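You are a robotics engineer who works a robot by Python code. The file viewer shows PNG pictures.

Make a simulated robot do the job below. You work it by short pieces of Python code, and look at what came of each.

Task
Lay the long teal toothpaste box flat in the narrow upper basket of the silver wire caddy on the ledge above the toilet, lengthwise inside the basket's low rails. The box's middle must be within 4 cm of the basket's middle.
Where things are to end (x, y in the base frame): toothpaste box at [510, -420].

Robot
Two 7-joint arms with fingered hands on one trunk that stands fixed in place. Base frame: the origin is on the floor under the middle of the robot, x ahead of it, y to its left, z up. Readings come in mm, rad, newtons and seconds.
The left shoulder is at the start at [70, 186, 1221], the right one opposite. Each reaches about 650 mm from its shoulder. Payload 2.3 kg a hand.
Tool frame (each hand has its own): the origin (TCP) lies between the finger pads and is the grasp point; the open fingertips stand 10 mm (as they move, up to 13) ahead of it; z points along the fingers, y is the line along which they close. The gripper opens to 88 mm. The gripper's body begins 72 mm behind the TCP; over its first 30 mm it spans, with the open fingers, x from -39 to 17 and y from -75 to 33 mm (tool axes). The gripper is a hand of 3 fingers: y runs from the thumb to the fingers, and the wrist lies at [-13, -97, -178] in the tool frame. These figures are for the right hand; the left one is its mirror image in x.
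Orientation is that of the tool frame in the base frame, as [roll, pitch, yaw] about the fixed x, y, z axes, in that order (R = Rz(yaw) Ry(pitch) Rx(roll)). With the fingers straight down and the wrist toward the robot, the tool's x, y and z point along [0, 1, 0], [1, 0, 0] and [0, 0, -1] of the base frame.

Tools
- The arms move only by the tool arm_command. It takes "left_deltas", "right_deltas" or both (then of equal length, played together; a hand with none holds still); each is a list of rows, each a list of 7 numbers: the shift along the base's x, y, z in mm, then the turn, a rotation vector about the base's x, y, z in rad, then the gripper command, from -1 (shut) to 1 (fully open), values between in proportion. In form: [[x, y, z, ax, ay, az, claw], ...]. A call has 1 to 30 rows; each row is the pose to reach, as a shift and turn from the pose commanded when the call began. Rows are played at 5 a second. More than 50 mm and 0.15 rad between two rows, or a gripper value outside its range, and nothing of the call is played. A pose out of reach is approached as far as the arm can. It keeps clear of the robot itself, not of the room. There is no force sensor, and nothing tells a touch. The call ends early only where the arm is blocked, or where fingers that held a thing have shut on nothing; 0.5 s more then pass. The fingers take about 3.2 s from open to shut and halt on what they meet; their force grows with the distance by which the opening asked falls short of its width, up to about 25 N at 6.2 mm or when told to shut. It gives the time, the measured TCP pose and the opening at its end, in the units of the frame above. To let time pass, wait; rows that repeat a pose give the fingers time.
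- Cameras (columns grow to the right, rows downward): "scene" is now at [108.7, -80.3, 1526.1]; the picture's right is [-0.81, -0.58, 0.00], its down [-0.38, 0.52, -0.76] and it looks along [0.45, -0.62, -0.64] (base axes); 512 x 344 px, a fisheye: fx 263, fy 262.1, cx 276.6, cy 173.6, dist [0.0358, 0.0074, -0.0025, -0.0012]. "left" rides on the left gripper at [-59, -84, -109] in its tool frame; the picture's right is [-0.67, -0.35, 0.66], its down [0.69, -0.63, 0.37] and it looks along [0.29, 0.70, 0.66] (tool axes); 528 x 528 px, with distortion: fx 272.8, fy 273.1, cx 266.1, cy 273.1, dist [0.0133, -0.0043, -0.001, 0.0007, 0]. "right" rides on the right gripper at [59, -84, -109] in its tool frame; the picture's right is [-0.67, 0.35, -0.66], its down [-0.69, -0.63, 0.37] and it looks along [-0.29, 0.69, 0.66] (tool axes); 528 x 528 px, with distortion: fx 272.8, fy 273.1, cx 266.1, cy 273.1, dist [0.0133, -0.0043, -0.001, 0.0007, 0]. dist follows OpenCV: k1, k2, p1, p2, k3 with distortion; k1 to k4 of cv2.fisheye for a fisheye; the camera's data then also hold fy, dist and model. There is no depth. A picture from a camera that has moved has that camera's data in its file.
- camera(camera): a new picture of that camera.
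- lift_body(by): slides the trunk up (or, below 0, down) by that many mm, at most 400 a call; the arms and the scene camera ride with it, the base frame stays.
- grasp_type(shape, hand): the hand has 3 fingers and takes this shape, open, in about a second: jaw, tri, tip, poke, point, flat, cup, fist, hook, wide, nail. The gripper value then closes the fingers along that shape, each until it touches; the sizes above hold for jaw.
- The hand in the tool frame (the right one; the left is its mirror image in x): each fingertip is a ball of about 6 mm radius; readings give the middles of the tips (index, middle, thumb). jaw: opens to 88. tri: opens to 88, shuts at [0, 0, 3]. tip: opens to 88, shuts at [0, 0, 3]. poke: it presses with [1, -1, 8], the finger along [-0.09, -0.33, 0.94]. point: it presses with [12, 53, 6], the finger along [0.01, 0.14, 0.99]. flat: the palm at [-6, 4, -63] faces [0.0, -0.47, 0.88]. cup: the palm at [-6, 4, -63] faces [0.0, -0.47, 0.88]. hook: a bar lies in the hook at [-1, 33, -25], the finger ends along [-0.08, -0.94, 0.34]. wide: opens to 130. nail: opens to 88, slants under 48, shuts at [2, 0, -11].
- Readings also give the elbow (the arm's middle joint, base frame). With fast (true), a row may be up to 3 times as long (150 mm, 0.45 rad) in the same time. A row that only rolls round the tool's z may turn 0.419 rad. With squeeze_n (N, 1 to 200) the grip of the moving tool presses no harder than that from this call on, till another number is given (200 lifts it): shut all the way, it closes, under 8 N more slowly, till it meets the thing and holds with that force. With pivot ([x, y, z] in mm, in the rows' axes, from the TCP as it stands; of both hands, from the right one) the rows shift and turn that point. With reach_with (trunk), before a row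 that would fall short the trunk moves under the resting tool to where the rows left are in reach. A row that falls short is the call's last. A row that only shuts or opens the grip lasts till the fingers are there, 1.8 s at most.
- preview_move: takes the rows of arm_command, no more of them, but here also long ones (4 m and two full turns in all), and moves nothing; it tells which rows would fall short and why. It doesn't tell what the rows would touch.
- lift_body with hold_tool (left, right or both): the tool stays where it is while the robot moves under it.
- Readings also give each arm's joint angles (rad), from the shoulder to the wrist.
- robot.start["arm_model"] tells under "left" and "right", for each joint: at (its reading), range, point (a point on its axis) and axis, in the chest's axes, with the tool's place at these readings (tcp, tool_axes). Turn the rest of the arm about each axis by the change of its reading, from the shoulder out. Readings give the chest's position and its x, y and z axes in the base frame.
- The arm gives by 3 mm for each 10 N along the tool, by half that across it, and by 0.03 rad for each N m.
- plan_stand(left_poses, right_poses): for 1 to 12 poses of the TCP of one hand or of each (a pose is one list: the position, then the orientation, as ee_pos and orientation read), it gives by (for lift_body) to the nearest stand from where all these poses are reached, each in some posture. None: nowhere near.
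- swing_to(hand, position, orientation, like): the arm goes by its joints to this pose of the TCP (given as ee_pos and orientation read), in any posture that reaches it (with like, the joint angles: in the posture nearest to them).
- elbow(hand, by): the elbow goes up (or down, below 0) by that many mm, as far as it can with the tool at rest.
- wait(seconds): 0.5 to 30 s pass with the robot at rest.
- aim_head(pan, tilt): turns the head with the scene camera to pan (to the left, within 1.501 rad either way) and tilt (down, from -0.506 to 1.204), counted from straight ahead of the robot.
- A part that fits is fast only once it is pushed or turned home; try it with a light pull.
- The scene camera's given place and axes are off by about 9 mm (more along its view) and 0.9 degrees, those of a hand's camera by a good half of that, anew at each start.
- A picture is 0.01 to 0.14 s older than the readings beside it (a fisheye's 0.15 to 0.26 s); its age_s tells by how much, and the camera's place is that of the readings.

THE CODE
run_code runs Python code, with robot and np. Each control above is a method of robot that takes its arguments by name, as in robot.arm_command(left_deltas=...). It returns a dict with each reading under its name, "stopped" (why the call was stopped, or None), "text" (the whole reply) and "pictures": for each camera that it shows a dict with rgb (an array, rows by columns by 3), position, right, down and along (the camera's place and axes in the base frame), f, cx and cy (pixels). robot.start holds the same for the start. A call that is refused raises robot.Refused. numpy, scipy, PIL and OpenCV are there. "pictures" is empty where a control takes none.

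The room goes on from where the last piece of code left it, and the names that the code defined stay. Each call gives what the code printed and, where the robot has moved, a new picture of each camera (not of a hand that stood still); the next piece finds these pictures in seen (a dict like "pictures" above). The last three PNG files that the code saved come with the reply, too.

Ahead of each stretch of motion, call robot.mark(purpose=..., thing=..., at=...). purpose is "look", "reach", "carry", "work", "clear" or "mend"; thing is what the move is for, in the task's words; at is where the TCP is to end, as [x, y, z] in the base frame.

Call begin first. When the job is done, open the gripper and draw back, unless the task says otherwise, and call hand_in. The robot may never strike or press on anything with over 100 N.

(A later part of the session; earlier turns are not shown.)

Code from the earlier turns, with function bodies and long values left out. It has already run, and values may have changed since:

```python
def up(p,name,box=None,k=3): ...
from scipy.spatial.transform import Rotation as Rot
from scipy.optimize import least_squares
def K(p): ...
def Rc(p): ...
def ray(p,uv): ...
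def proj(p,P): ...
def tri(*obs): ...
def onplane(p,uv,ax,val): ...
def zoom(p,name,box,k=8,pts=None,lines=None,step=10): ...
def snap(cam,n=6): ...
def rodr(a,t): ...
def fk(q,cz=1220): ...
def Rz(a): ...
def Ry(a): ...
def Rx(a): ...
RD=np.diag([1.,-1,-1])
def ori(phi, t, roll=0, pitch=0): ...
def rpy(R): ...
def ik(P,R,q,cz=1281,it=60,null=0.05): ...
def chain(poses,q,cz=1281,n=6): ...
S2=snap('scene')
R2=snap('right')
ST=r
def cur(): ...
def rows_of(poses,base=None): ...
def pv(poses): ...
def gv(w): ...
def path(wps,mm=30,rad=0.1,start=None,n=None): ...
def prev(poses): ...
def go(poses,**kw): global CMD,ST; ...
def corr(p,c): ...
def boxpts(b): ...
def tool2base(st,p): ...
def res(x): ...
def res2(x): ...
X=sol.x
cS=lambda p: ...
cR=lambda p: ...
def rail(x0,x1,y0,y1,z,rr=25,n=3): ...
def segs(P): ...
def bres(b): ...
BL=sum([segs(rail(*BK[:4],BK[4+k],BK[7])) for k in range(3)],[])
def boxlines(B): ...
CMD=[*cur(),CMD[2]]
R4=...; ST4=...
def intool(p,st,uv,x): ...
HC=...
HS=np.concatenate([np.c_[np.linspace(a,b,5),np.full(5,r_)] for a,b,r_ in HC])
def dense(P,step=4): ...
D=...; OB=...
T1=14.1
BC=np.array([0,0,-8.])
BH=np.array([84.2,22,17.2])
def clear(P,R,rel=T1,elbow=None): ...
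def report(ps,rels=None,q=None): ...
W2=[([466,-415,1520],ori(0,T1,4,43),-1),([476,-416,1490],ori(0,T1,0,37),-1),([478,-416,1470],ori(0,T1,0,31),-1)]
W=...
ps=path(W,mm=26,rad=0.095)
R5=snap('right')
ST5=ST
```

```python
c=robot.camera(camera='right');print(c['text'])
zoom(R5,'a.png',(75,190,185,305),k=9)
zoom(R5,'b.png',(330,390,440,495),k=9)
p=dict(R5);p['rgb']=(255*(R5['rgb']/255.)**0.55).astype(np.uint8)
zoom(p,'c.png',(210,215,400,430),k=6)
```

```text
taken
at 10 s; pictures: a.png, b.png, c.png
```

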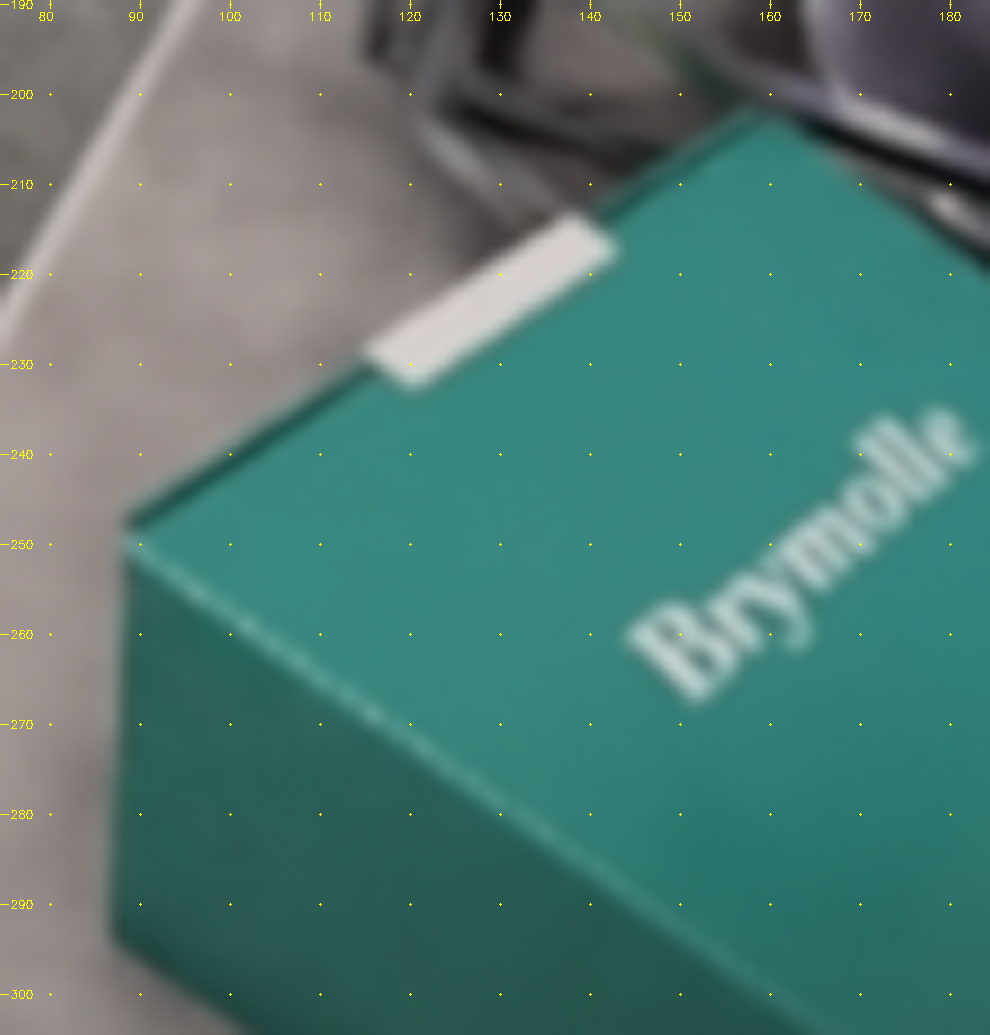

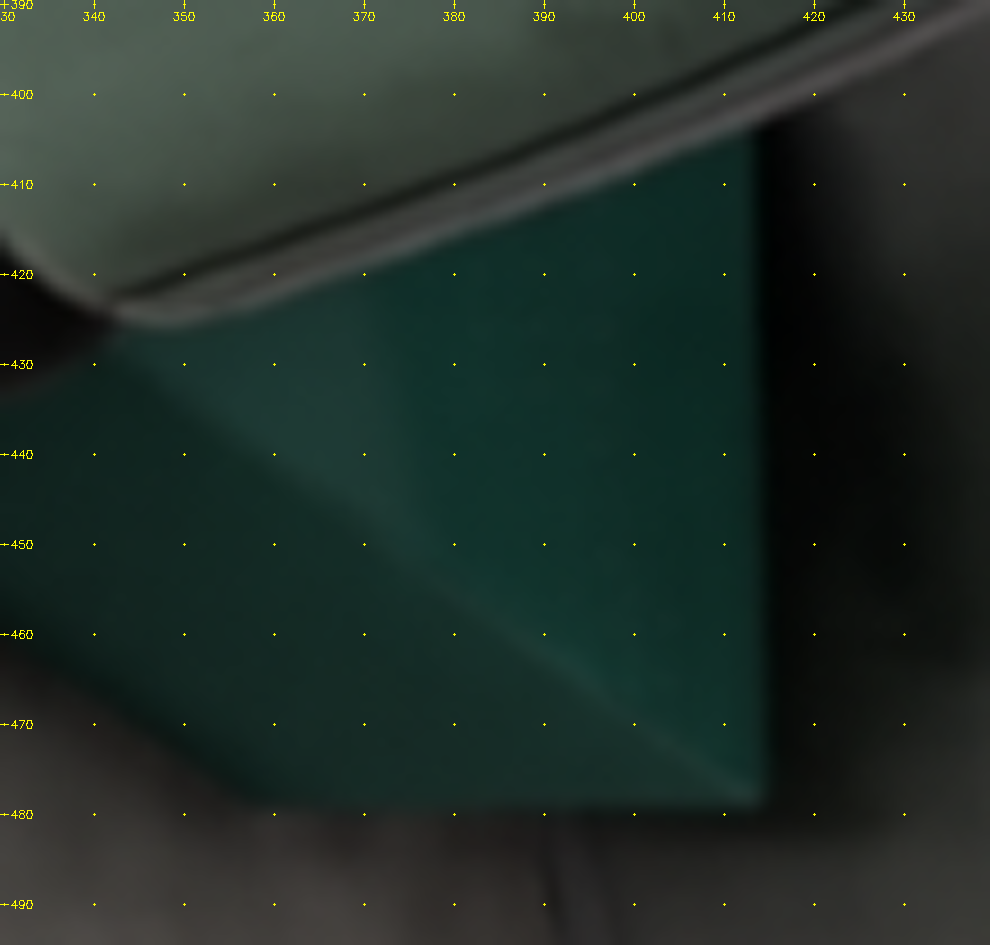

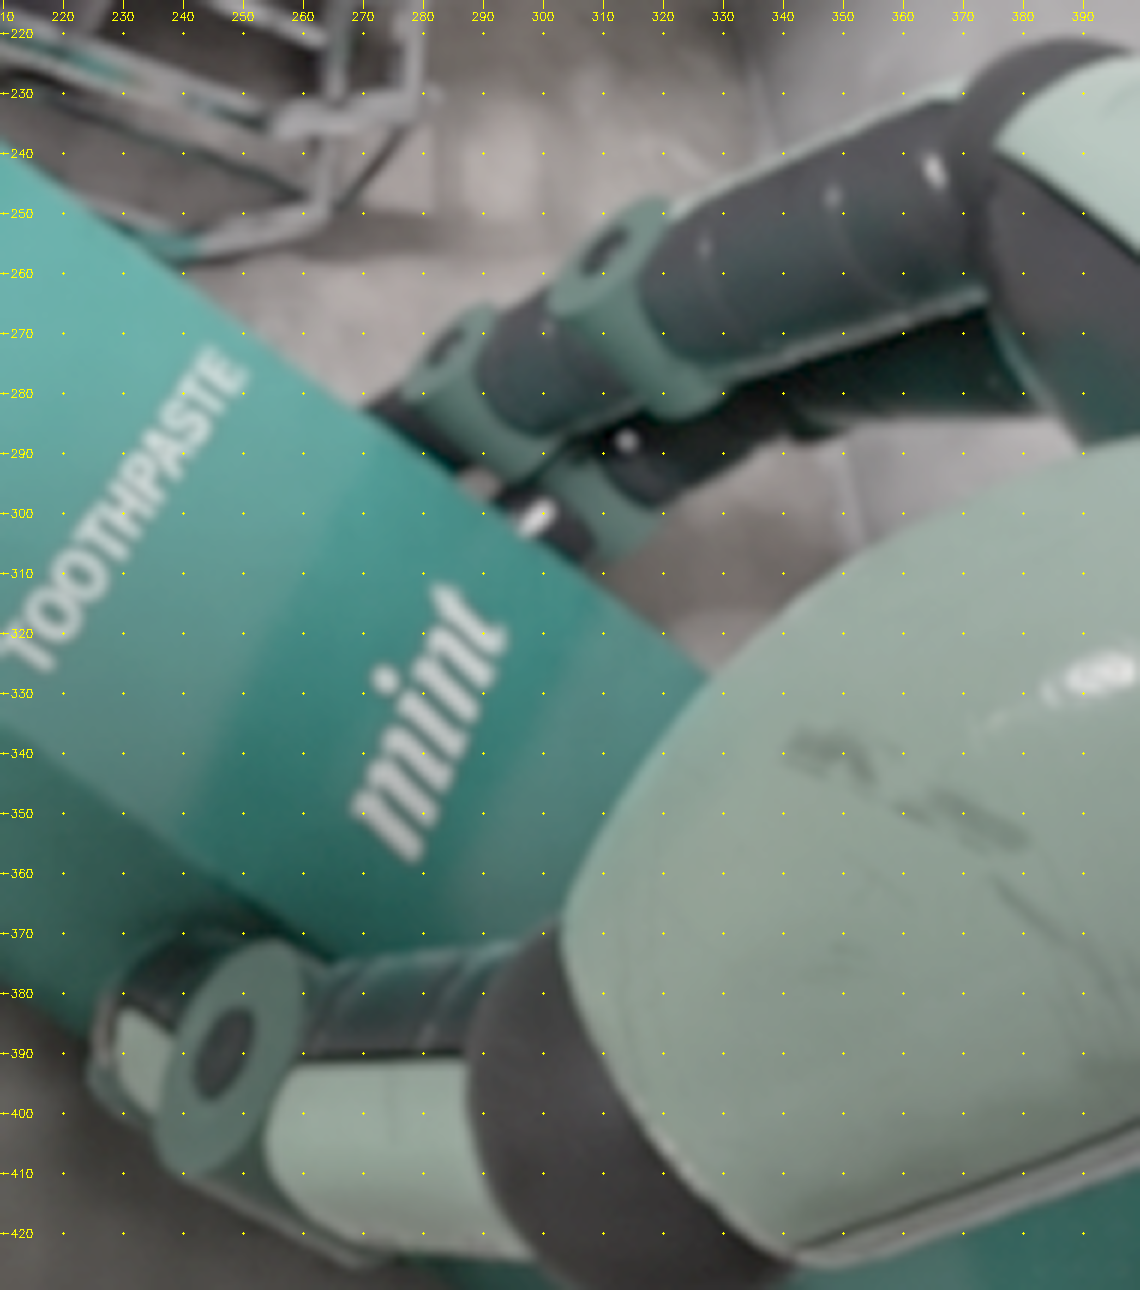

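```python
def fitbox(p,obs,c0,R0_):
    f=lambda x:np.concatenate([proj(p,x[:3]+Rot.from_rotvec(x[3:]).as_matrix()@R0_@(BH*k))[0]-uv for k,uv in obs.items()])
    so=least_squares(f,np.r_[c0,0,0,0],x_scale=[1,1,1,.01,.01,.01]);return so.x[:3],Rot.from_rotvec(so.x[3:]).as_matrix()@R0_,f(so.x).round(1)
ob5={(1,1,1):(87.7,248),(1,1,-1):(86.3,294),(1,-1,1):(159,200.3),(-1,1,1):(415,479.5),(-1,1,-1):(357.5,479.5)}
bc,bR,e=fitbox(cR(R5),ob5,[313,-456,1219],Rz(66))
print(bc,np.degrees(rpy(bR)),e)
print('tips in box frame',[(bR.T@(tool2base(ST,p)-bc)).round(1) for p in ST['right_fingertips']])
P,R=cur();BT=(R.T@(bc-P),R.T@bR);print(BT[0])
```

```text
[ 314.351 -457.249 1220.454] [ 0.654 -0.578 64.736] [-0.6  0.9 -1.  -1.8  1.4  1.  -0.5 -0.2  1.1 -0. ]
tips in box frame [array([  7.4, -33.7,   3.7]), array([ -6.4, -27.5,   1.7]), array([ 1.5, 24.9,  2.7])]
[-2.331  0.401  5.752]
at 10 s; pictures: none, as the robot has not moved
```

```python
robot.mark(purpose="carry",thing="toothpaste box",at=[505,-416,1430])
ps=path([([309,-448,1278],ori(66,T1),-1)],mm=26)
go(ps)
def held(st=None):
    st=st or ST;R=Rot.from_euler('xyz',st['right_orientation']).as_matrix();return np.array(st['right_ee_pos'])+R@BT[0],R@BT[1]
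def blines(c,R):return boxlines({(i,j,k):c+R@(BH*[i,j,k]) for i in(-1,1) for j in(-1,1) for k in(-1,1)})
R6=snap('right');ST6=ST
zoom(cR(R6),'b.png',(0,0,528,528),k=2.5,step=50,lines=blines(*held()),pts=[tool2base(ST,p) for p in ST['right_fingertips']])
```

```text
time: 11.6
right_ee_pos: [310.3, -449.2, 1277.5]
right_orientation: [3.141, -0.245, 1.156]
right_gripper_width: 48.1
right_shape: jaw
right_fingertips: [[4.7, 34.3, 4.2], [-9.6, 28.8, 4.7], [0.4, -23.7, 1.8]]
right_joint angles: [2.443, 0.157, -1.627, 1.593, 1.4, -1.525, -1.285]
right_elbow: [209.2, -246.9, 1453.2]
right joints allow a turn about the tool's z of: [2.094, -1.222]
trunk travel left (down, up): [-840.0, 0.0]
chest position: [5.0, -3.6, 1282.3]
chest axes: [[1.0, 0.0, -0.0039], [0.0, 1.0, 0.003], [0.0039, -0.003, 1.0]]
head pan, tilt: [-0.901, 0.332]
stopped None
err [ 1.3 -1.2 -0.5] [-0.001 -0.     0.004]
at 12 s; pictures: scene, right, b.png
```

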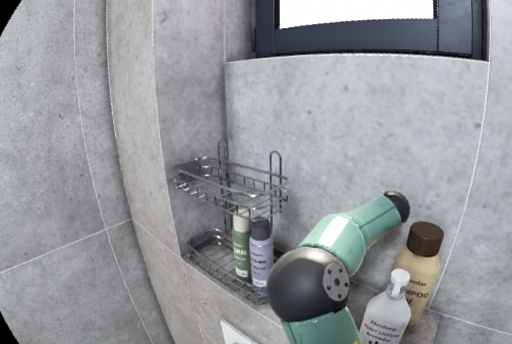

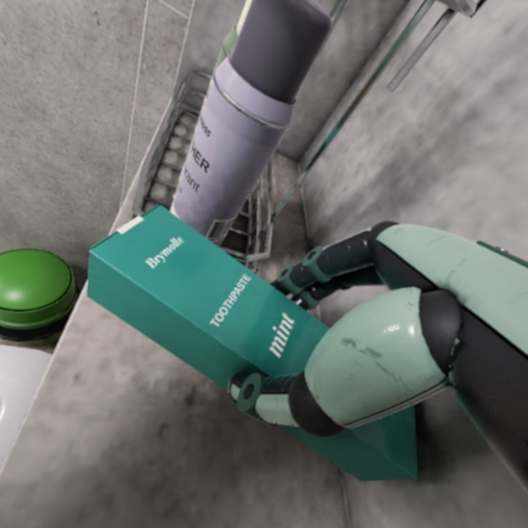

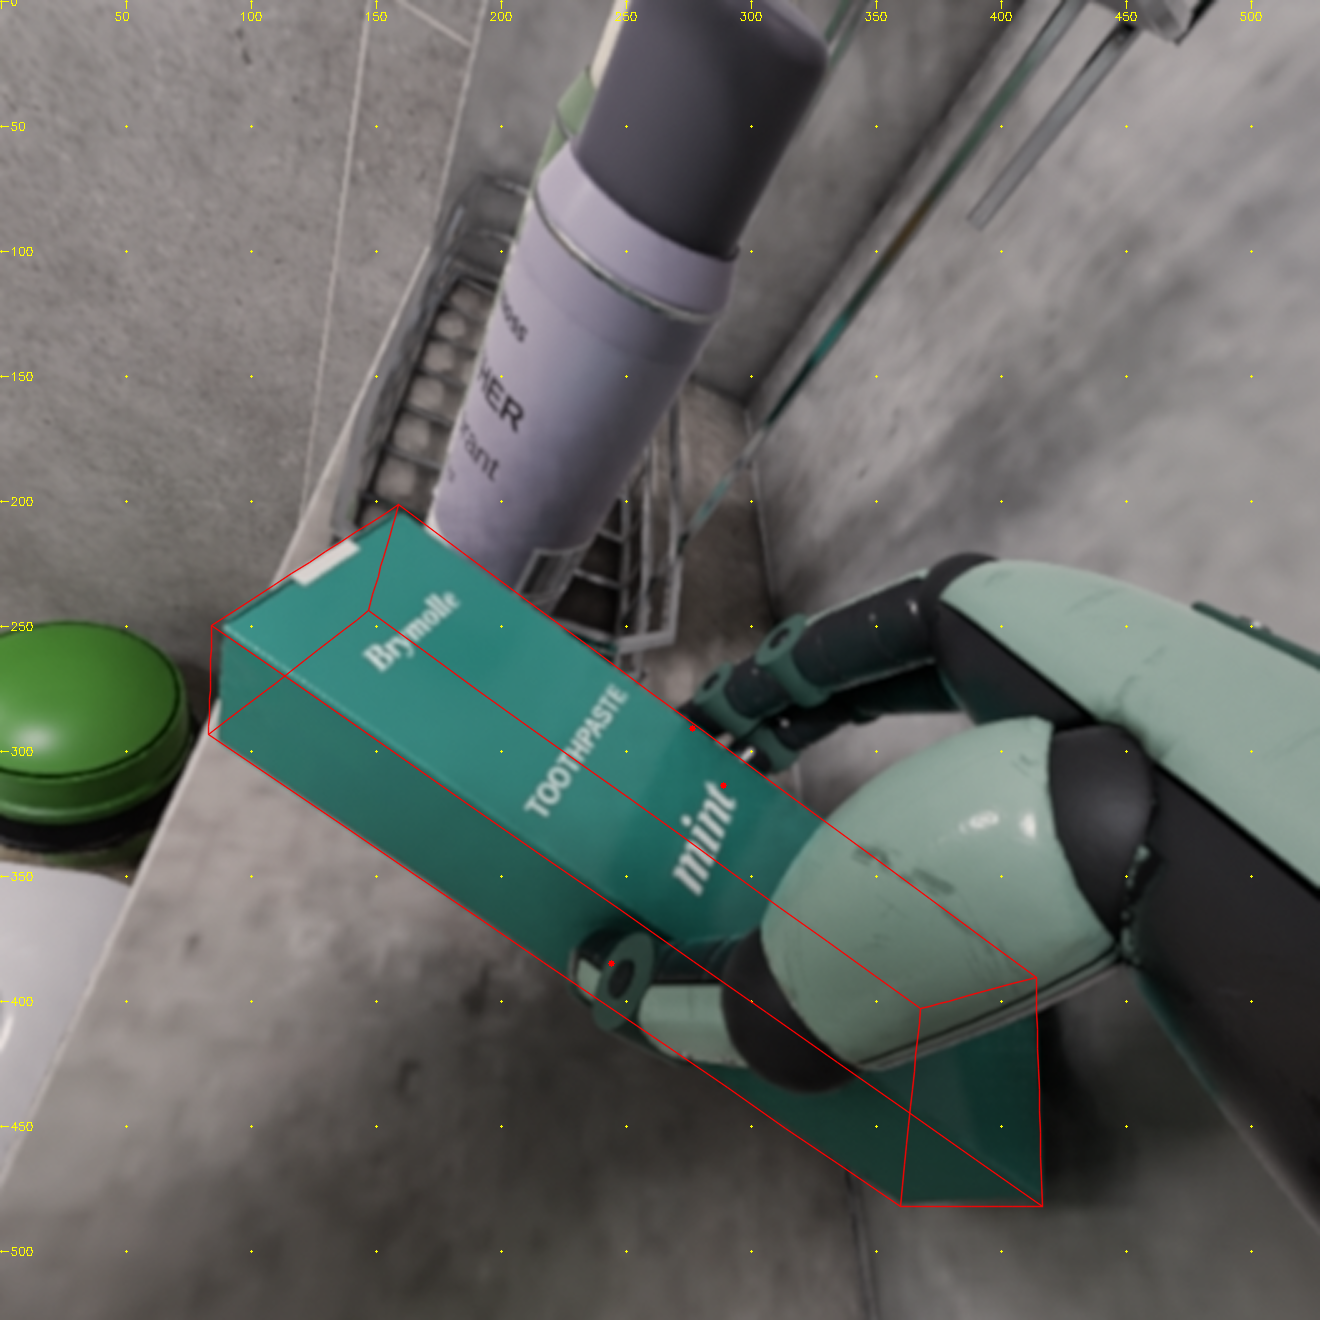

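```python
CMD=[*cur(),-1]
W=[([285,-435,1360],ori(61,T1,0,3),-1),([273,-424,1442],ori(37,T1,0,18),-1),([306,-417,1509],ori(12,T1,0,35),-1),
([372,-414,1543],ori(1,T1,3,42),-1),([432,-414,1546],ori(0,T1,6,43),-1)]
ps=path(W,mm=28,rad=0.1);txt=prev(ps);print(len(ps),txt)
if txt.startswith('every row'):
    go(ps)
    R7=snap('right');S7=snap('scene');ST7=ST
    zoom(cR(R7),'b.png',(0,0,528,528),k=2.5,step=50,lines=blines(*held())+BL,pts=[tool2base(ST,p) for p in ST['right_fingertips']])
    zoom(cS(S7),'a.png',(130,20,380,260),k=5,step=20,lines=blines(*held()),pts=[tool2base(ST,p) for p in ST['right_fingertips']+[[-13,-97,-178],[59,-84,-109]]])
```

```text
21 every row is in reach
right fingertips at the last pose, as now bent (base frame): [[435.0, -447.0, 1550.0], [427.0, -441.0, 1538.0], [435.0, -389.0, 1543.0]]
time: 16.2
right_ee_pos: [431.5, -412.6, 1545.9]
right_orientation: [3.007, -1.002, 0.041]
right_gripper_width: 48.1
right_shape: jaw
right_fingertips: [[4.7, 34.3, 4.2], [-9.6, 28.8, 4.7], [-1.0, -24.9, 2.3]]
right_joint angles: [2.388, -0.119, -2.073, 0.922, 1.47, -1.316, 0.852]
right_elbow: [217.8, -178.9, 1456.4]
right joints allow a turn about the tool's z of: [0.175, -2.094]
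trunk travel left (down, up): [-840.0, 0.0]
chest position: [4.4, -2.9, 1282.5]
chest axes: [[1.0, 0.0, -0.0041], [0.0, 1.0, 0.0021], [0.0041, -0.0021, 1.0]]
head pan, tilt: [-0.901, 0.332]
stopped None
err [-0.5  1.4 -0.1] [ 0.004 -0.007 -0.001]
at 16 s; pictures: scene, right, b.png, a.png
```

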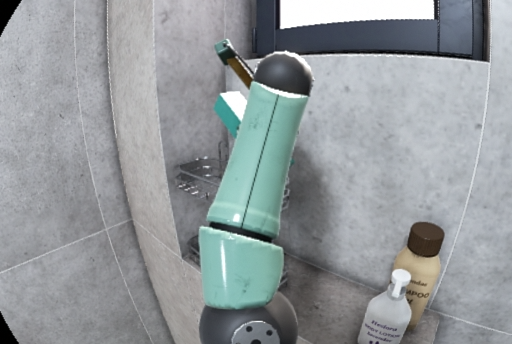

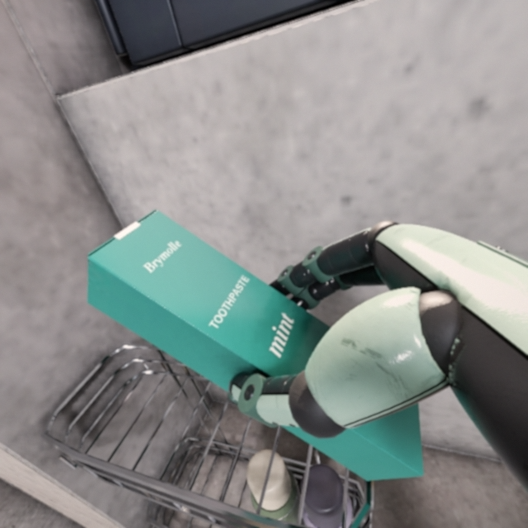

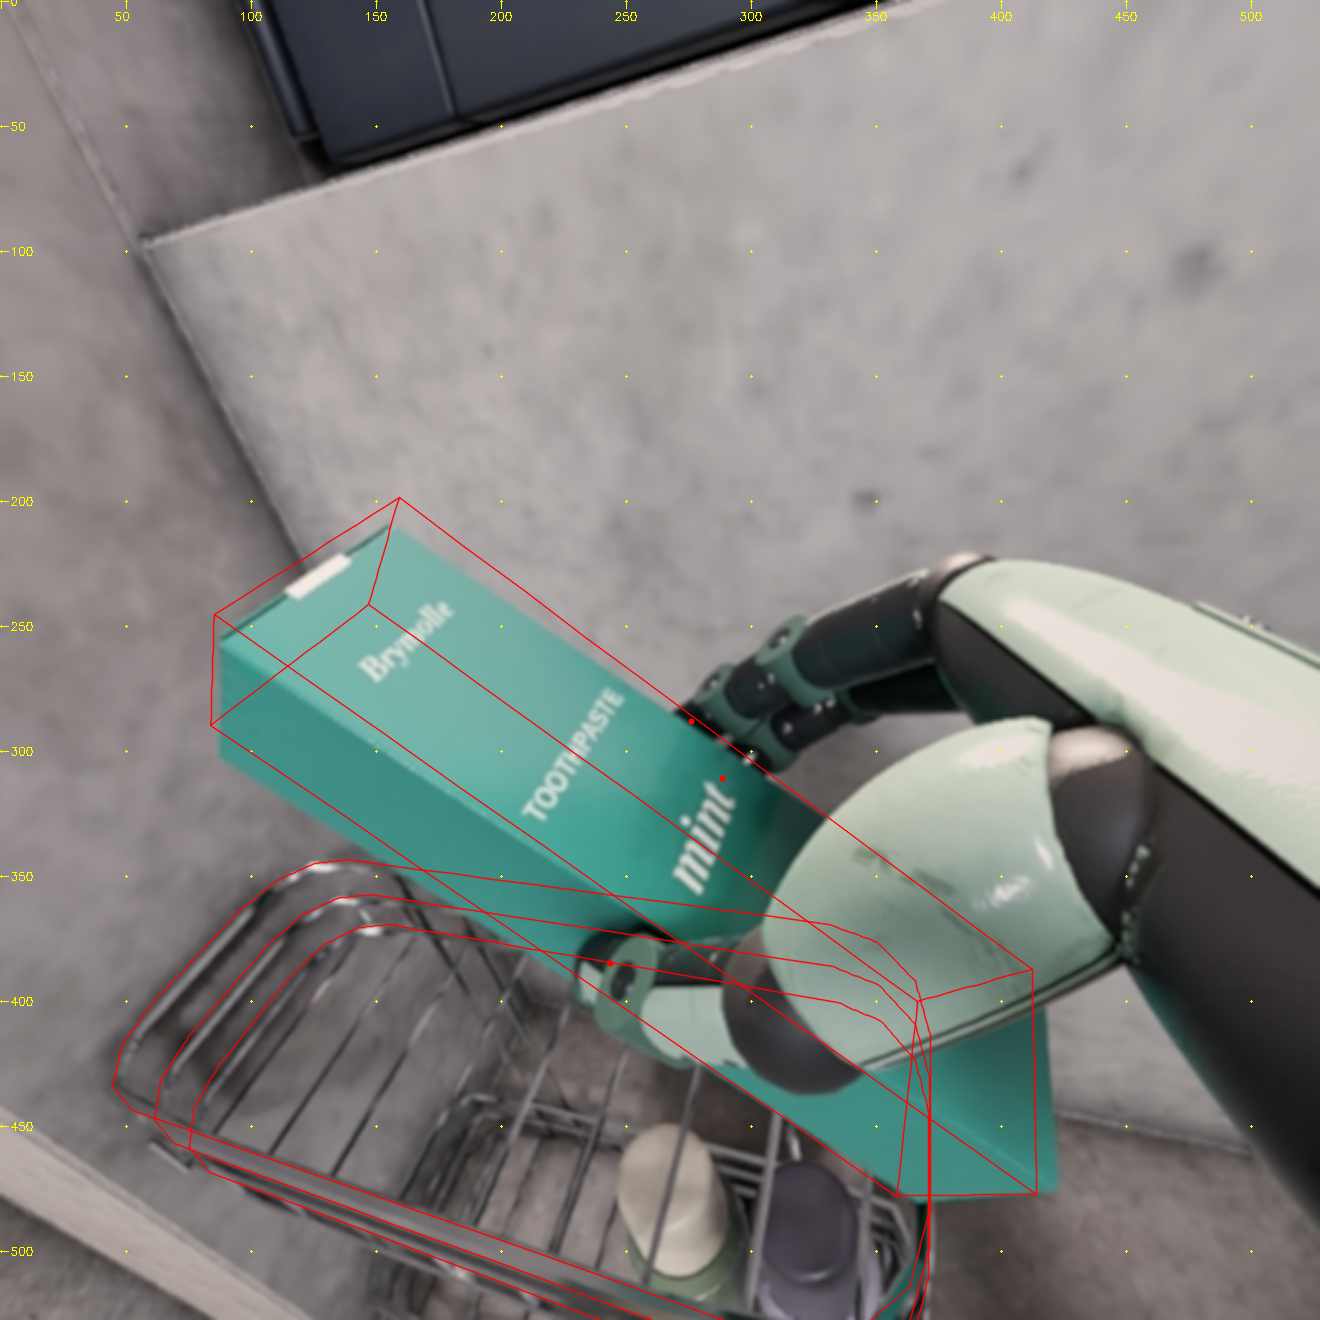

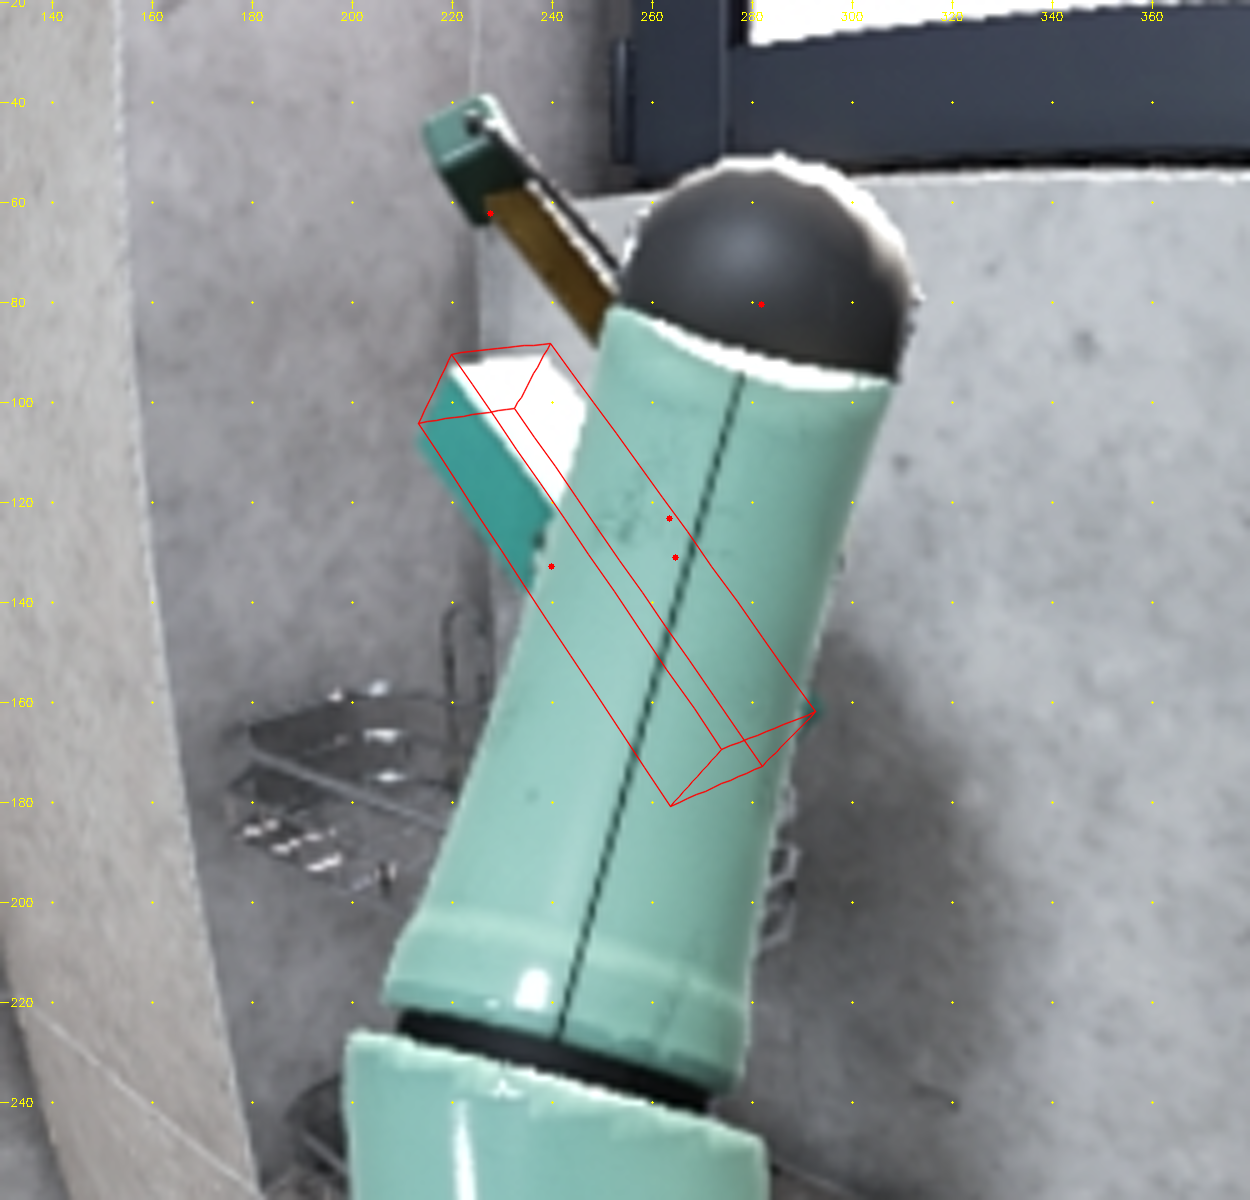

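```python
ob7={(1,1,1):(87,254.5),(1,1,-1):(86.7,302.5),(1,-1,1):(156.3,208.5),(-1,1,1):(423.5,476),(-1,1,-1):(367,481)}
bc,bR,e=fitbox(cR(R7),ob7,*held());print(bc,np.degrees(rpy(bR)),e,'was',held()[0],np.degrees(rpy(held()[1])))
print('tips in box frame',[(bR.T@(tool2base(ST,p)-bc)).round(1) for p in ST['right_fingertips']])
P,R=cur();BT=(R.T@(bc-P),R.T@bR);print(BT[0],np.degrees(rpy(RD@BT[1])))
for uvs in [((108,461),(162,400)),((140,462),(185,400)),((172,472),(208,420)),((220,490),(245,428)),((260,510),(277,430)),((300,515),(310,450)),((344,505),(345,470)),((85,450),(140,385))]:
    print([onplane(cR(R7),uv,2,1404.5) for uv in uvs])
zoom(R7,'a.png',(30,330,400,528),k=4,step=20)
```

```text
[ 434.462 -413.212 1538.518] [ -1.679 -41.174  -1.706] [-0.4  1.1 -0.9 -1.8  1.1  0.7 -0.1 -0.3  0.5  0.1] was [ 435.046 -413.624 1540.895] [ -3.371 -43.999  -2.31 ]
tips in box frame [array([  8.8, -34. ,   6.7]), array([ -4.8, -29. ,   1.9]), array([ 1.9, 25. ,  3.7])]
[-4.639 -0.139  6.489] [ 2.794 16.418 -0.923]
[array([ 599.2, -376.4, 1404.5]), array([ 584.5, -437.4, 1404.5])]
[array([ 567.9, -382.8, 1404.5]), array([ 558.7, -442.3, 1404.5])]
[array([ 534. , -383.2, 1404.5]), array([ 524. , -428.6, 1404.5])]
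[array([ 488.3, -382.1, 1404.5]), array([ 485.9, -429.3, 1404.5])]
[array([ 454.3, -378.6, 1404.5]), array([ 457.1, -433.7, 1404.5])]
[array([ 426.4, -383.1, 1404.5]), array([ 426.7, -424.5, 1404.5])]
[array([ 398.4, -395.9, 1404.5]), array([ 399.3, -416.9, 1404.5])]
[array([ 630.7, -378.4, 1404.5]), array([ 623.4, -448.2, 1404.5])]
at 16 s; pictures: a.png
```

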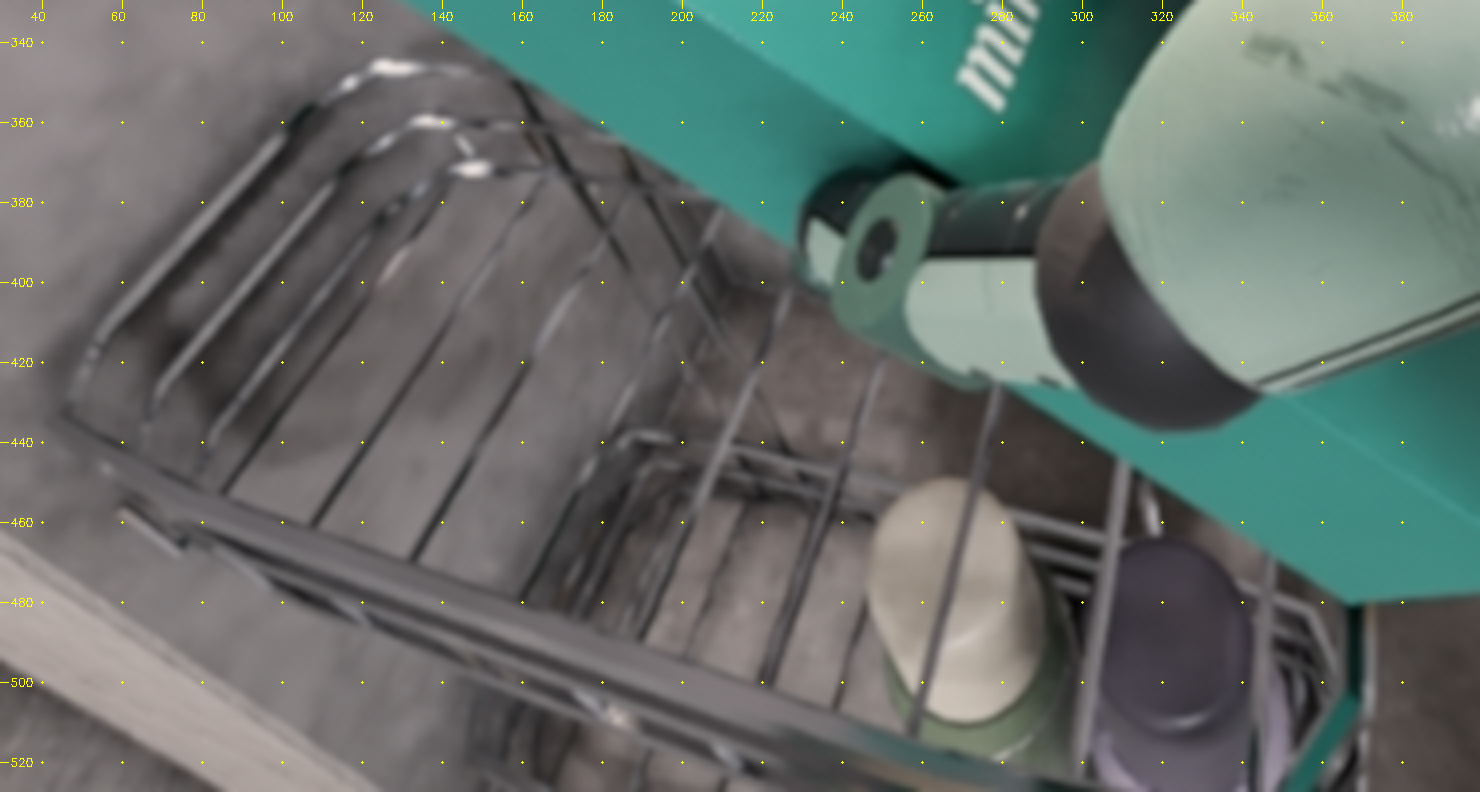

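```python
PV=np.array([-4.5,0,3.5]);YC=-417
def pose_p(p,t,roll=2.0,phi=0,dz=0):
    R=ori(phi,t,roll);a=np.radians(p)
    return (np.array([427+74*np.cos(a)-20*np.sin(a),YC,1406+dz+74*np.sin(a)+20*np.cos(a)])-R@PV,R,-1)
for phi,roll in ((0,2),(-1,3),(0,3),(1,2)):print(phi,roll,(ori(phi,45,roll)@BT[1])[:,1])
T1=16.4;BC=BT[1].T@BT[0];print(BC)
CMD=[*cur(),-1]
W=[([467,-414,1527],ori(0,14.1,5,42),-1),([479,-415.5,1494],ori(-0.5,50,3.5),-1),pose_p(28.6,45,3,-0.5,dz=4)]
psA=path(W,mm=17,rad=0.06)
psB=[pose_p(p,t,3,-0.5) for p,t in ((27,45),(24,44.7),(20.5,44.4),(17,44))]
psC=[pose_p(p,t,2,-0.5) for p,t in ((13,43.5),(8,43),(3,42.5),(0,42))]
report(psA+psB+psC,[16.4]*len(psA)+[18,20.7,24,27,30.5,35,39.5,42]);print(prev(psA+psB+psC))
```

```text
0 2 [-0.012  1.     0.019]
-1 3 [0.006 1.    0.002]
0 3 [-0.012  1.     0.002]
1 2 [-0.029  0.999  0.019]
[-2.617 -0.303 -7.53 ]
1 [ 438. -413. 1544.] [ 2.4 -0.1 -2.   0.9  1.4 -1.3  0.9] e0 reach 418 low [ 390. -393. 1467.] {'b_rails': 19}
2 [ 452. -413. 1539.] [ 2.4 -0.1 -2.   0.8  1.4 -1.3  0.9] e0 reach 423 low [ 403. -393. 1462.] {'b_rails': 23}
3 [ 464. -414. 1530.] [ 2.4 -0.1 -2.   0.8  1.4 -1.2  1. ] e0 reach 425 low [ 415. -394. 1454.] {}
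4 [ 472. -414. 1518.] [ 2.3 -0.1 -1.9  0.8  1.4 -1.2  1. ] e0 reach 425 low [ 420. -395. 1444.] {'b_rails': 25, 'h_loops': 24}
5 [ 477. -415. 1502.] [ 2.3 -0.1 -1.9  0.8  1.4 -1.2  0.9] e0 reach 425 low [ 421. -397. 1431.] {'b_rails': 20, 'h_loops': 15}
6 [ 481. -416. 1486.] [ 2.3 -0.1 -1.9  0.8  1.3 -1.2  0.9] e0 reach 426 low [ 420. -398. 1418.] {'b_rails': 19, 'h_loops': 9}
7 [ 483. -416. 1474.] [ 2.3 -0.1 -1.9  0.8  1.3 -1.3  0.9] e0 reach 426 low [ 419. -398. 1408.] {'h_rails': 19, 'b_rails': 21, 'h_loops': 9}
8 [ 483. -417. 1469.] [ 2.3 -0.1 -1.8  0.8  1.3 -1.3  0.9] e0 reach 426 low [ 419. -398. 1404.] {'h_rails': 15, 'b_rails': 21, 'h_loops': 9, 'b_purple': 21}
9 [ 485. -417. 1463.] [ 2.3 -0.1 -1.8  0.8  1.3 -1.2  0.9] e0 reach 423 low [ 419. -398. 1401.] {'h_rails': 11, 'b_rails': 21, 'h_loops': 10, 'b_purple': 17}
10 [ 487. -417. 1460.] [ 2.3 -0.1 -1.8  0.8  1.2 -1.2  0.9] e0 reach 424 low [ 418. -397. 1401.] {'h_rails': 9, 'b_rails': 22, 'h_loops': 11, 'b_purple': 18}
11 [ 490. -417. 1456.] [ 2.3 -0.1 -1.8  0.8  1.2 -1.2  0.9] e0 reach 424 low [ 417. -397. 1402.] {'h_rails': 7, 'b_rails': 23, 'h_loops': 12, 'b_purple': 19}
12 [ 493. -417. 1452.] [ 2.3 -0.1 -1.8  0.8  1.2 -1.2  0.9] e0 reach 424 low [ 417. -397. 1402.] {'h_rails': 6, 'h_loops': 13, 'b_purple': 19}
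13 [ 495. -417. 1448.] [ 2.3 -0.1 -1.7  0.8  1.2 -1.2  0.9] e0 reach 426 low [ 417. -396. 1403.] {'h_rails': 4, 'h_loops': 14, 'b_purple': 20}
14 [ 498. -417. 1442.] [ 2.3 -0.1 -1.7  0.8  1.2 -1.2  0.9] e0 reach 426 low [ 416. -396. 1404.] {'h_rails': 3, 'h_loops': 16, 'b_purple': 21}
15 [ 501. -417. 1435.] [ 2.3 -0.1 -1.7  0.8  1.2 -1.2  0.9] e0 reach 425 low [ 416. -395. 1405.] {'h_rails': 2, 'h_lowrails': 25, 'h_loops': 17, 'b_purple': 22}
16 [ 502. -417. 1432.] [ 2.2 -0.1 -1.7  0.8  1.2 -1.2  0.9] e0 reach 425 low [ 415. -395. 1406.] {'h_rails': 3, 'h_lowrails': 22, 'h_loops': 18, 'b_purple': 23}
every row is in reach
right fingertips at the last pose, as now bent (base frame): [[508.0, -451.0, 1432.0], [497.0, -445.0, 1423.0], [503.0, -392.0, 1428.0]]
at 16 s; pictures: scene
```

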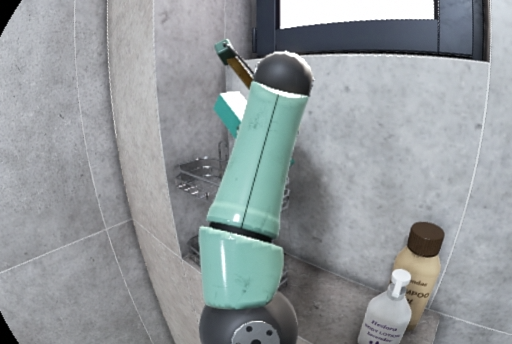

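```python
YC=-414.5
W=[([467,-413.5,1527],ori(0,14.1,5,42),-1),([479,-414,1494],ori(-0.5,50,3.5),-1),pose_p(28.6,45,3,-0.5,dz=4)]
psA=path(W,mm=17,rad=0.06)
psB=[pose_p(p,t,3,-0.5) for p,t in ((27.5,45),(24.5,44.7),(21,44.4),(17.5,44))]
go(psA+psB)
R8=snap('right');S8=snap('scene');ST8=ST
zoom(cR(R8),'b.png',(0,130,528,528),k=3,step=20,lines=blines(*held())+BL[32:],pts=[tool2base(ST,p) for p in ST['right_fingertips']])
zoom(cS(S8),'a.png',(130,80,380,300),k=5,step=20)
```

```text
time: 19.4
right_ee_pos: [491.7, -414.3, 1454.1]
right_orientation: [3.072, -0.765, 0.041]
right_gripper_width: 47.9
right_shape: jaw
right_fingertips: [[4.7, 34.3, 4.2], [-9.3, 27.0, 2.3], [-0.1, -24.8, 3.0]]
right_joint angles: [2.187, -0.061, -2.025, 0.824, 1.473, -1.323, 0.869]
right_elbow: [250.8, -193.0, 1423.1]
right joints allow a turn about the tool's z of: [0.175, -1.92]
trunk travel left (down, up): [-840.0, 0.0]
chest position: [5.8, -2.9, 1280.4]
chest axes: [[1.0, 0.0, -0.0047], [0.0, 1.0, 0.0021], [0.0047, -0.0021, 1.0]]
head pan, tilt: [-0.901, 0.332]
stopped None
err [-0.7 -0.1  1.1] [0.002 0.002 0.001]
at 19 s; pictures: scene, right, b.png, a.png
```

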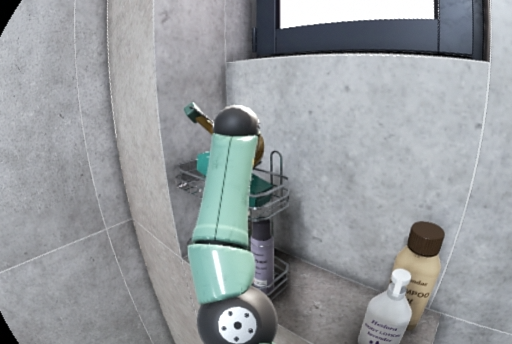

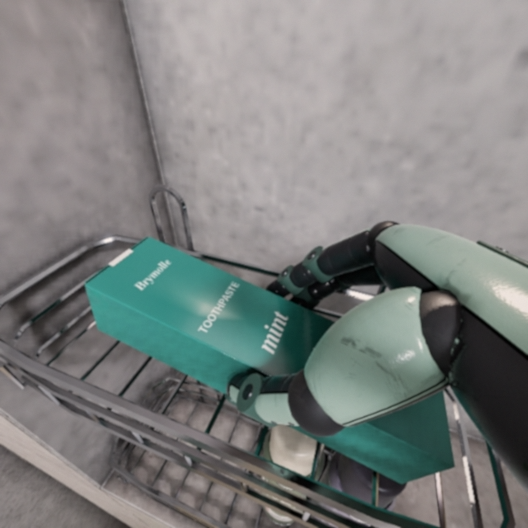

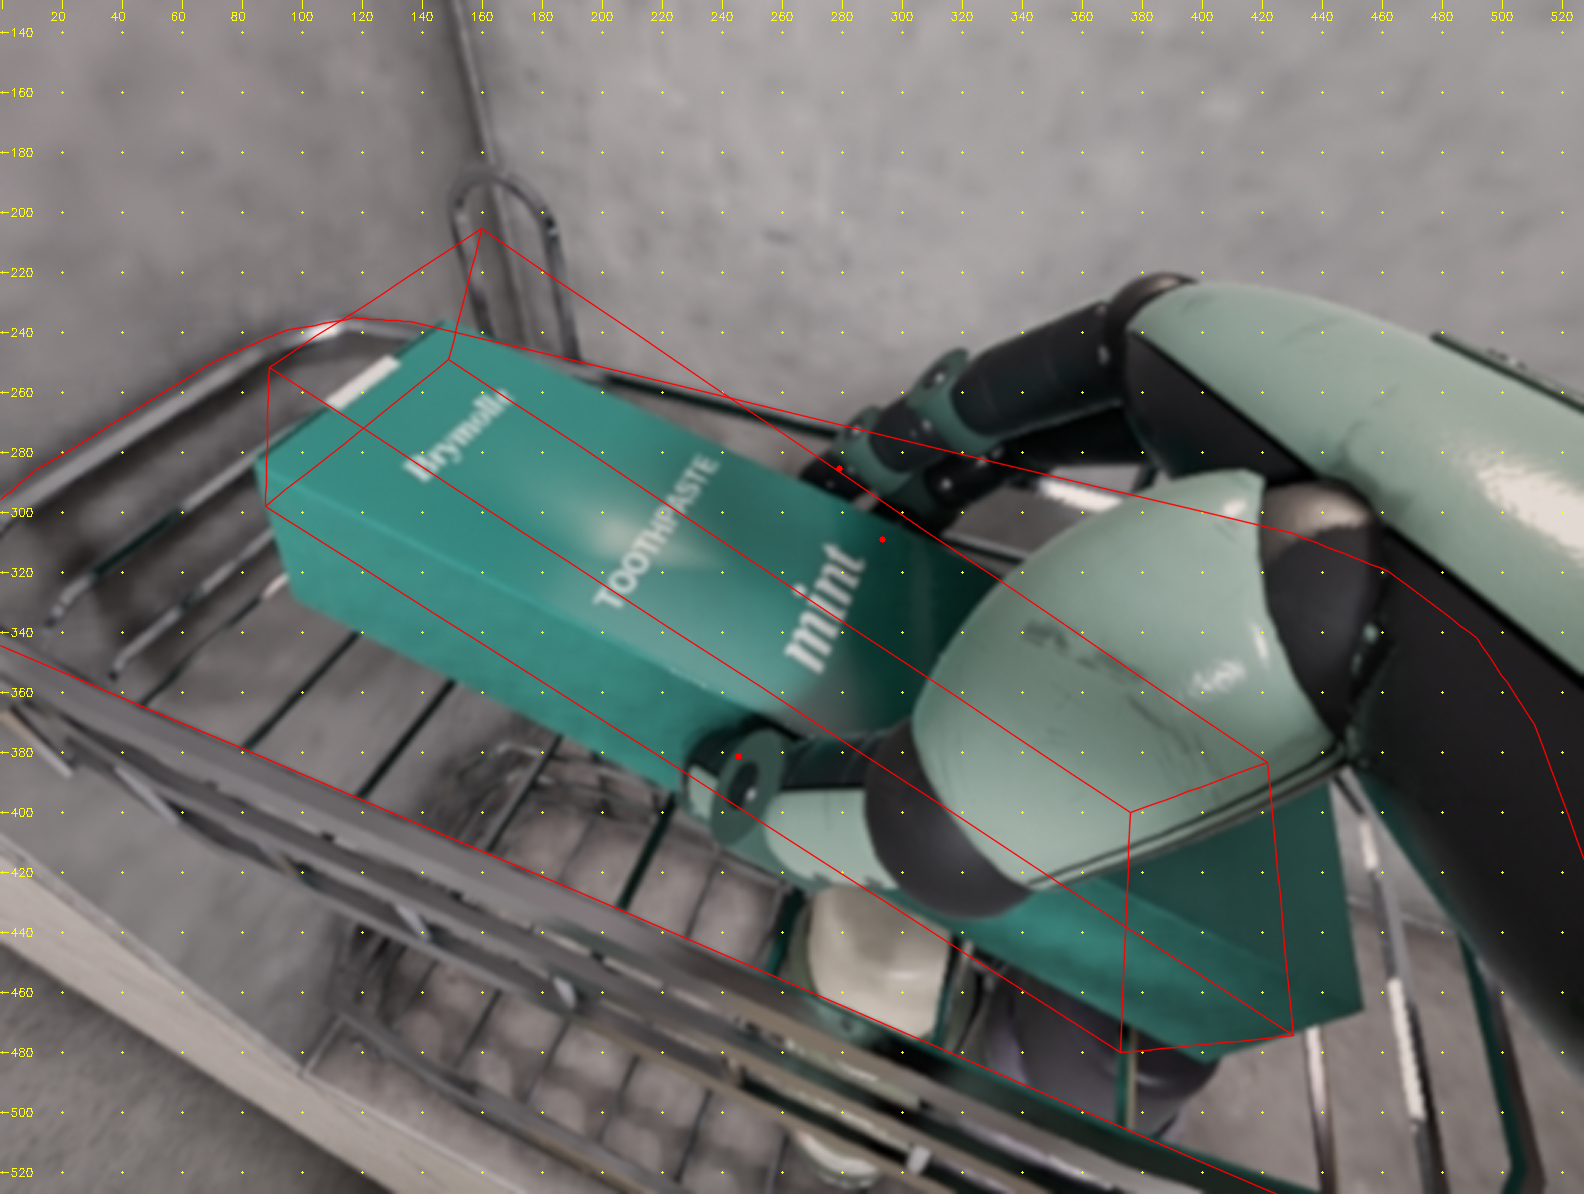

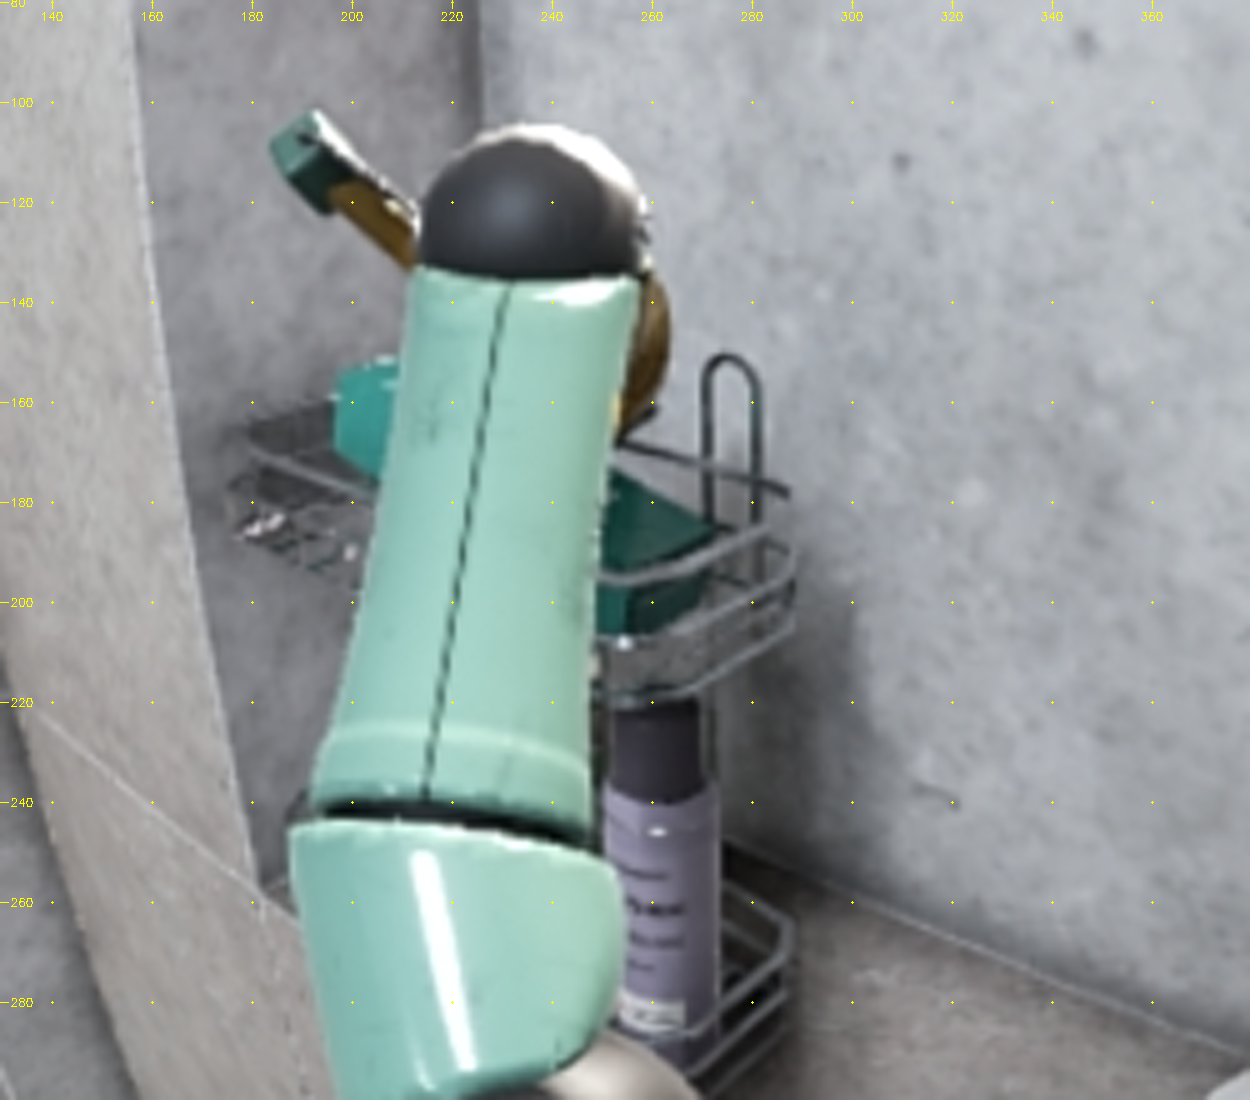

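```python
ob8={(1,1,1):(83.5,283),(1,1,-1):(97,328.5),(1,-1,1):(147.5,235.5),(-1,1,1):(454,466),(-1,1,-1):(401,484)}
bc,bR,e=fitbox(cR(R8),ob8,*held());print(bc,np.degrees(rpy(bR)),e)
print('tips in box frame',[(bR.T@(tool2base(ST,p)-bc)).round(1) for p in ST['right_fingertips']])
print('low edge',bc+bR@(BH*[-1,1,-1]),bc+bR@(BH*[-1,-1,-1]))
P,R=cur();BT=(R.T@(bc-P),R.T@bR)
print('cam in tool',[Rot.from_euler('xyz',st['right_orientation']).as_matrix().T@(p['position']-st['right_ee_pos']) for p,st in ((R4,ST4),(R5,ST5),(R6,ST6),(R7,ST7),(R8,ST8))])
print('front rail',[onplane(cR(R8),uv,2,1448) for uv in ((60,378),(140,409),(240,450),(340,497))],'back rail',[onplane(cR(R8),uv,2,1448) for uv in ((200,255),(240,265),(275,273))])
print('floor wires',[onplane(cR(R8),uv,2,1404.5) for uv in ((48,364),(93,323),(82,378),(119,341),(119,395),(149,357),(207,431),(223,400),(374,500),(375,473),(440,510),(437,473))])
print('loopL',tri((cR(R8),(163,188)),(cS(S2),(221,141.8)),(cR(R2),(449.5,124.5))))
```

```text
[ 494.724 -413.38  1443.575] [  0.742 -13.488  -0.35 ] [-0.5  0.4 -0.7 -0.8  1.1  0.5 -0.4  0.2  0.7 -0.4]
tips in box frame [array([  6.1, -35. ,  11.8]), array([ -7. , -28.2,   5.9]), array([ 0.7, 23.8,  6.8])]
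low edge [ 416.928 -390.683 1407.489] [ 416.792 -434.679 1406.935]
cam in tool [array([  60.925,  -84.203, -110.675]), array([  61.136,  -84.009, -110.654]), array([  60.536,  -83.124, -109.845]), array([  59.412,  -84.522, -110.26 ]), array([  59.44 ,  -85.036, -107.278])]
front rail [array([ 572. , -363.7, 1448. ]), array([ 530.1, -364.9, 1448. ]), array([ 485.9, -365.6, 1448. ]), array([ 449.2, -364.7, 1448. ])] back rail [array([ 563.1, -467.8, 1448. ]), array([ 531.8, -467.6, 1448. ]), array([ 506.6, -468.1, 1448. ])]
floor wires [array([ 627.6, -379.5, 1404.5]), array([ 628. , -415.4, 1404.5]), array([ 599.8, -379.7, 1404.5]), array([ 598.9, -409.3, 1404.5]), array([ 571.1, -379.1, 1404.5]), array([ 571.5, -406.1, 1404.5]), array([ 513.4, -379.8, 1404.5]), array([ 513. , -397.6, 1404.5]), array([ 428. , -380.8, 1404.5]), array([ 428.1, -391.7, 1404.5]), array([ 400.1, -387.5, 1404.5]), array([ 399.8, -402.3, 1404.5])]
loopL (array([ 585.2, -472.8, 1492.7]), [1.3, 1.1, 1.6])
at 19 s; pictures: none, as the robot has not moved
```

```python
CMD=[*cur(),-1];P=CMD[0].copy()
arc=lambda p:np.array([82.2*np.cos(np.radians(p))-23.7*np.sin(np.radians(p)),0,82.2*np.sin(np.radians(p))+23.7*np.cos(np.radians(p))])
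ps=[(P+arc(p)-arc(13.5)+[0,0.5,0],ori(-0.5,t,2.5),-1) for p,t in ((11,43.7),(7.5,43.4),(4,43.2),(1.3,43),(0,43))]
go(ps)
R9=snap('right');S9=snap('scene');ST9=ST
zoom(cR(R9),'b.png',(0,130,528,528),k=3,step=20)
zoom(cS(S9),'a.png',(130,80,380,300),k=5,step=20)
```

```text
time: 20.9
right_ee_pos: [498.9, -412.9, 1435.0]
right_orientation: [3.075, -0.753, 0.03]
right_gripper_width: 48.0
right_shape: jaw
right_fingertips: [[4.7, 34.3, 4.2], [-9.3, 27.0, 2.3], [-0.1, -24.8, 3.0]]
right_joint angles: [2.135, -0.093, -2.004, 0.888, 1.471, -1.29, 0.859]
right_elbow: [261.0, -184.0, 1411.0]
right joints allow a turn about the tool's z of: [0.175, -2.094]
trunk travel left (down, up): [-840.0, 0.0]
chest position: [6.1, -2.3, 1281.6]
chest axes: [[1.0, 0.0001, -0.0043], [-0.0001, 1.0, 0.0016], [0.0043, -0.0016, 1.0]]
head pan, tilt: [-0.901, 0.332]
stopped None
err [-0.6  0.9 -0.6] [-0.005 -0.004 -0.007]
at 21 s; pictures: scene, right, b.png, a.png
```

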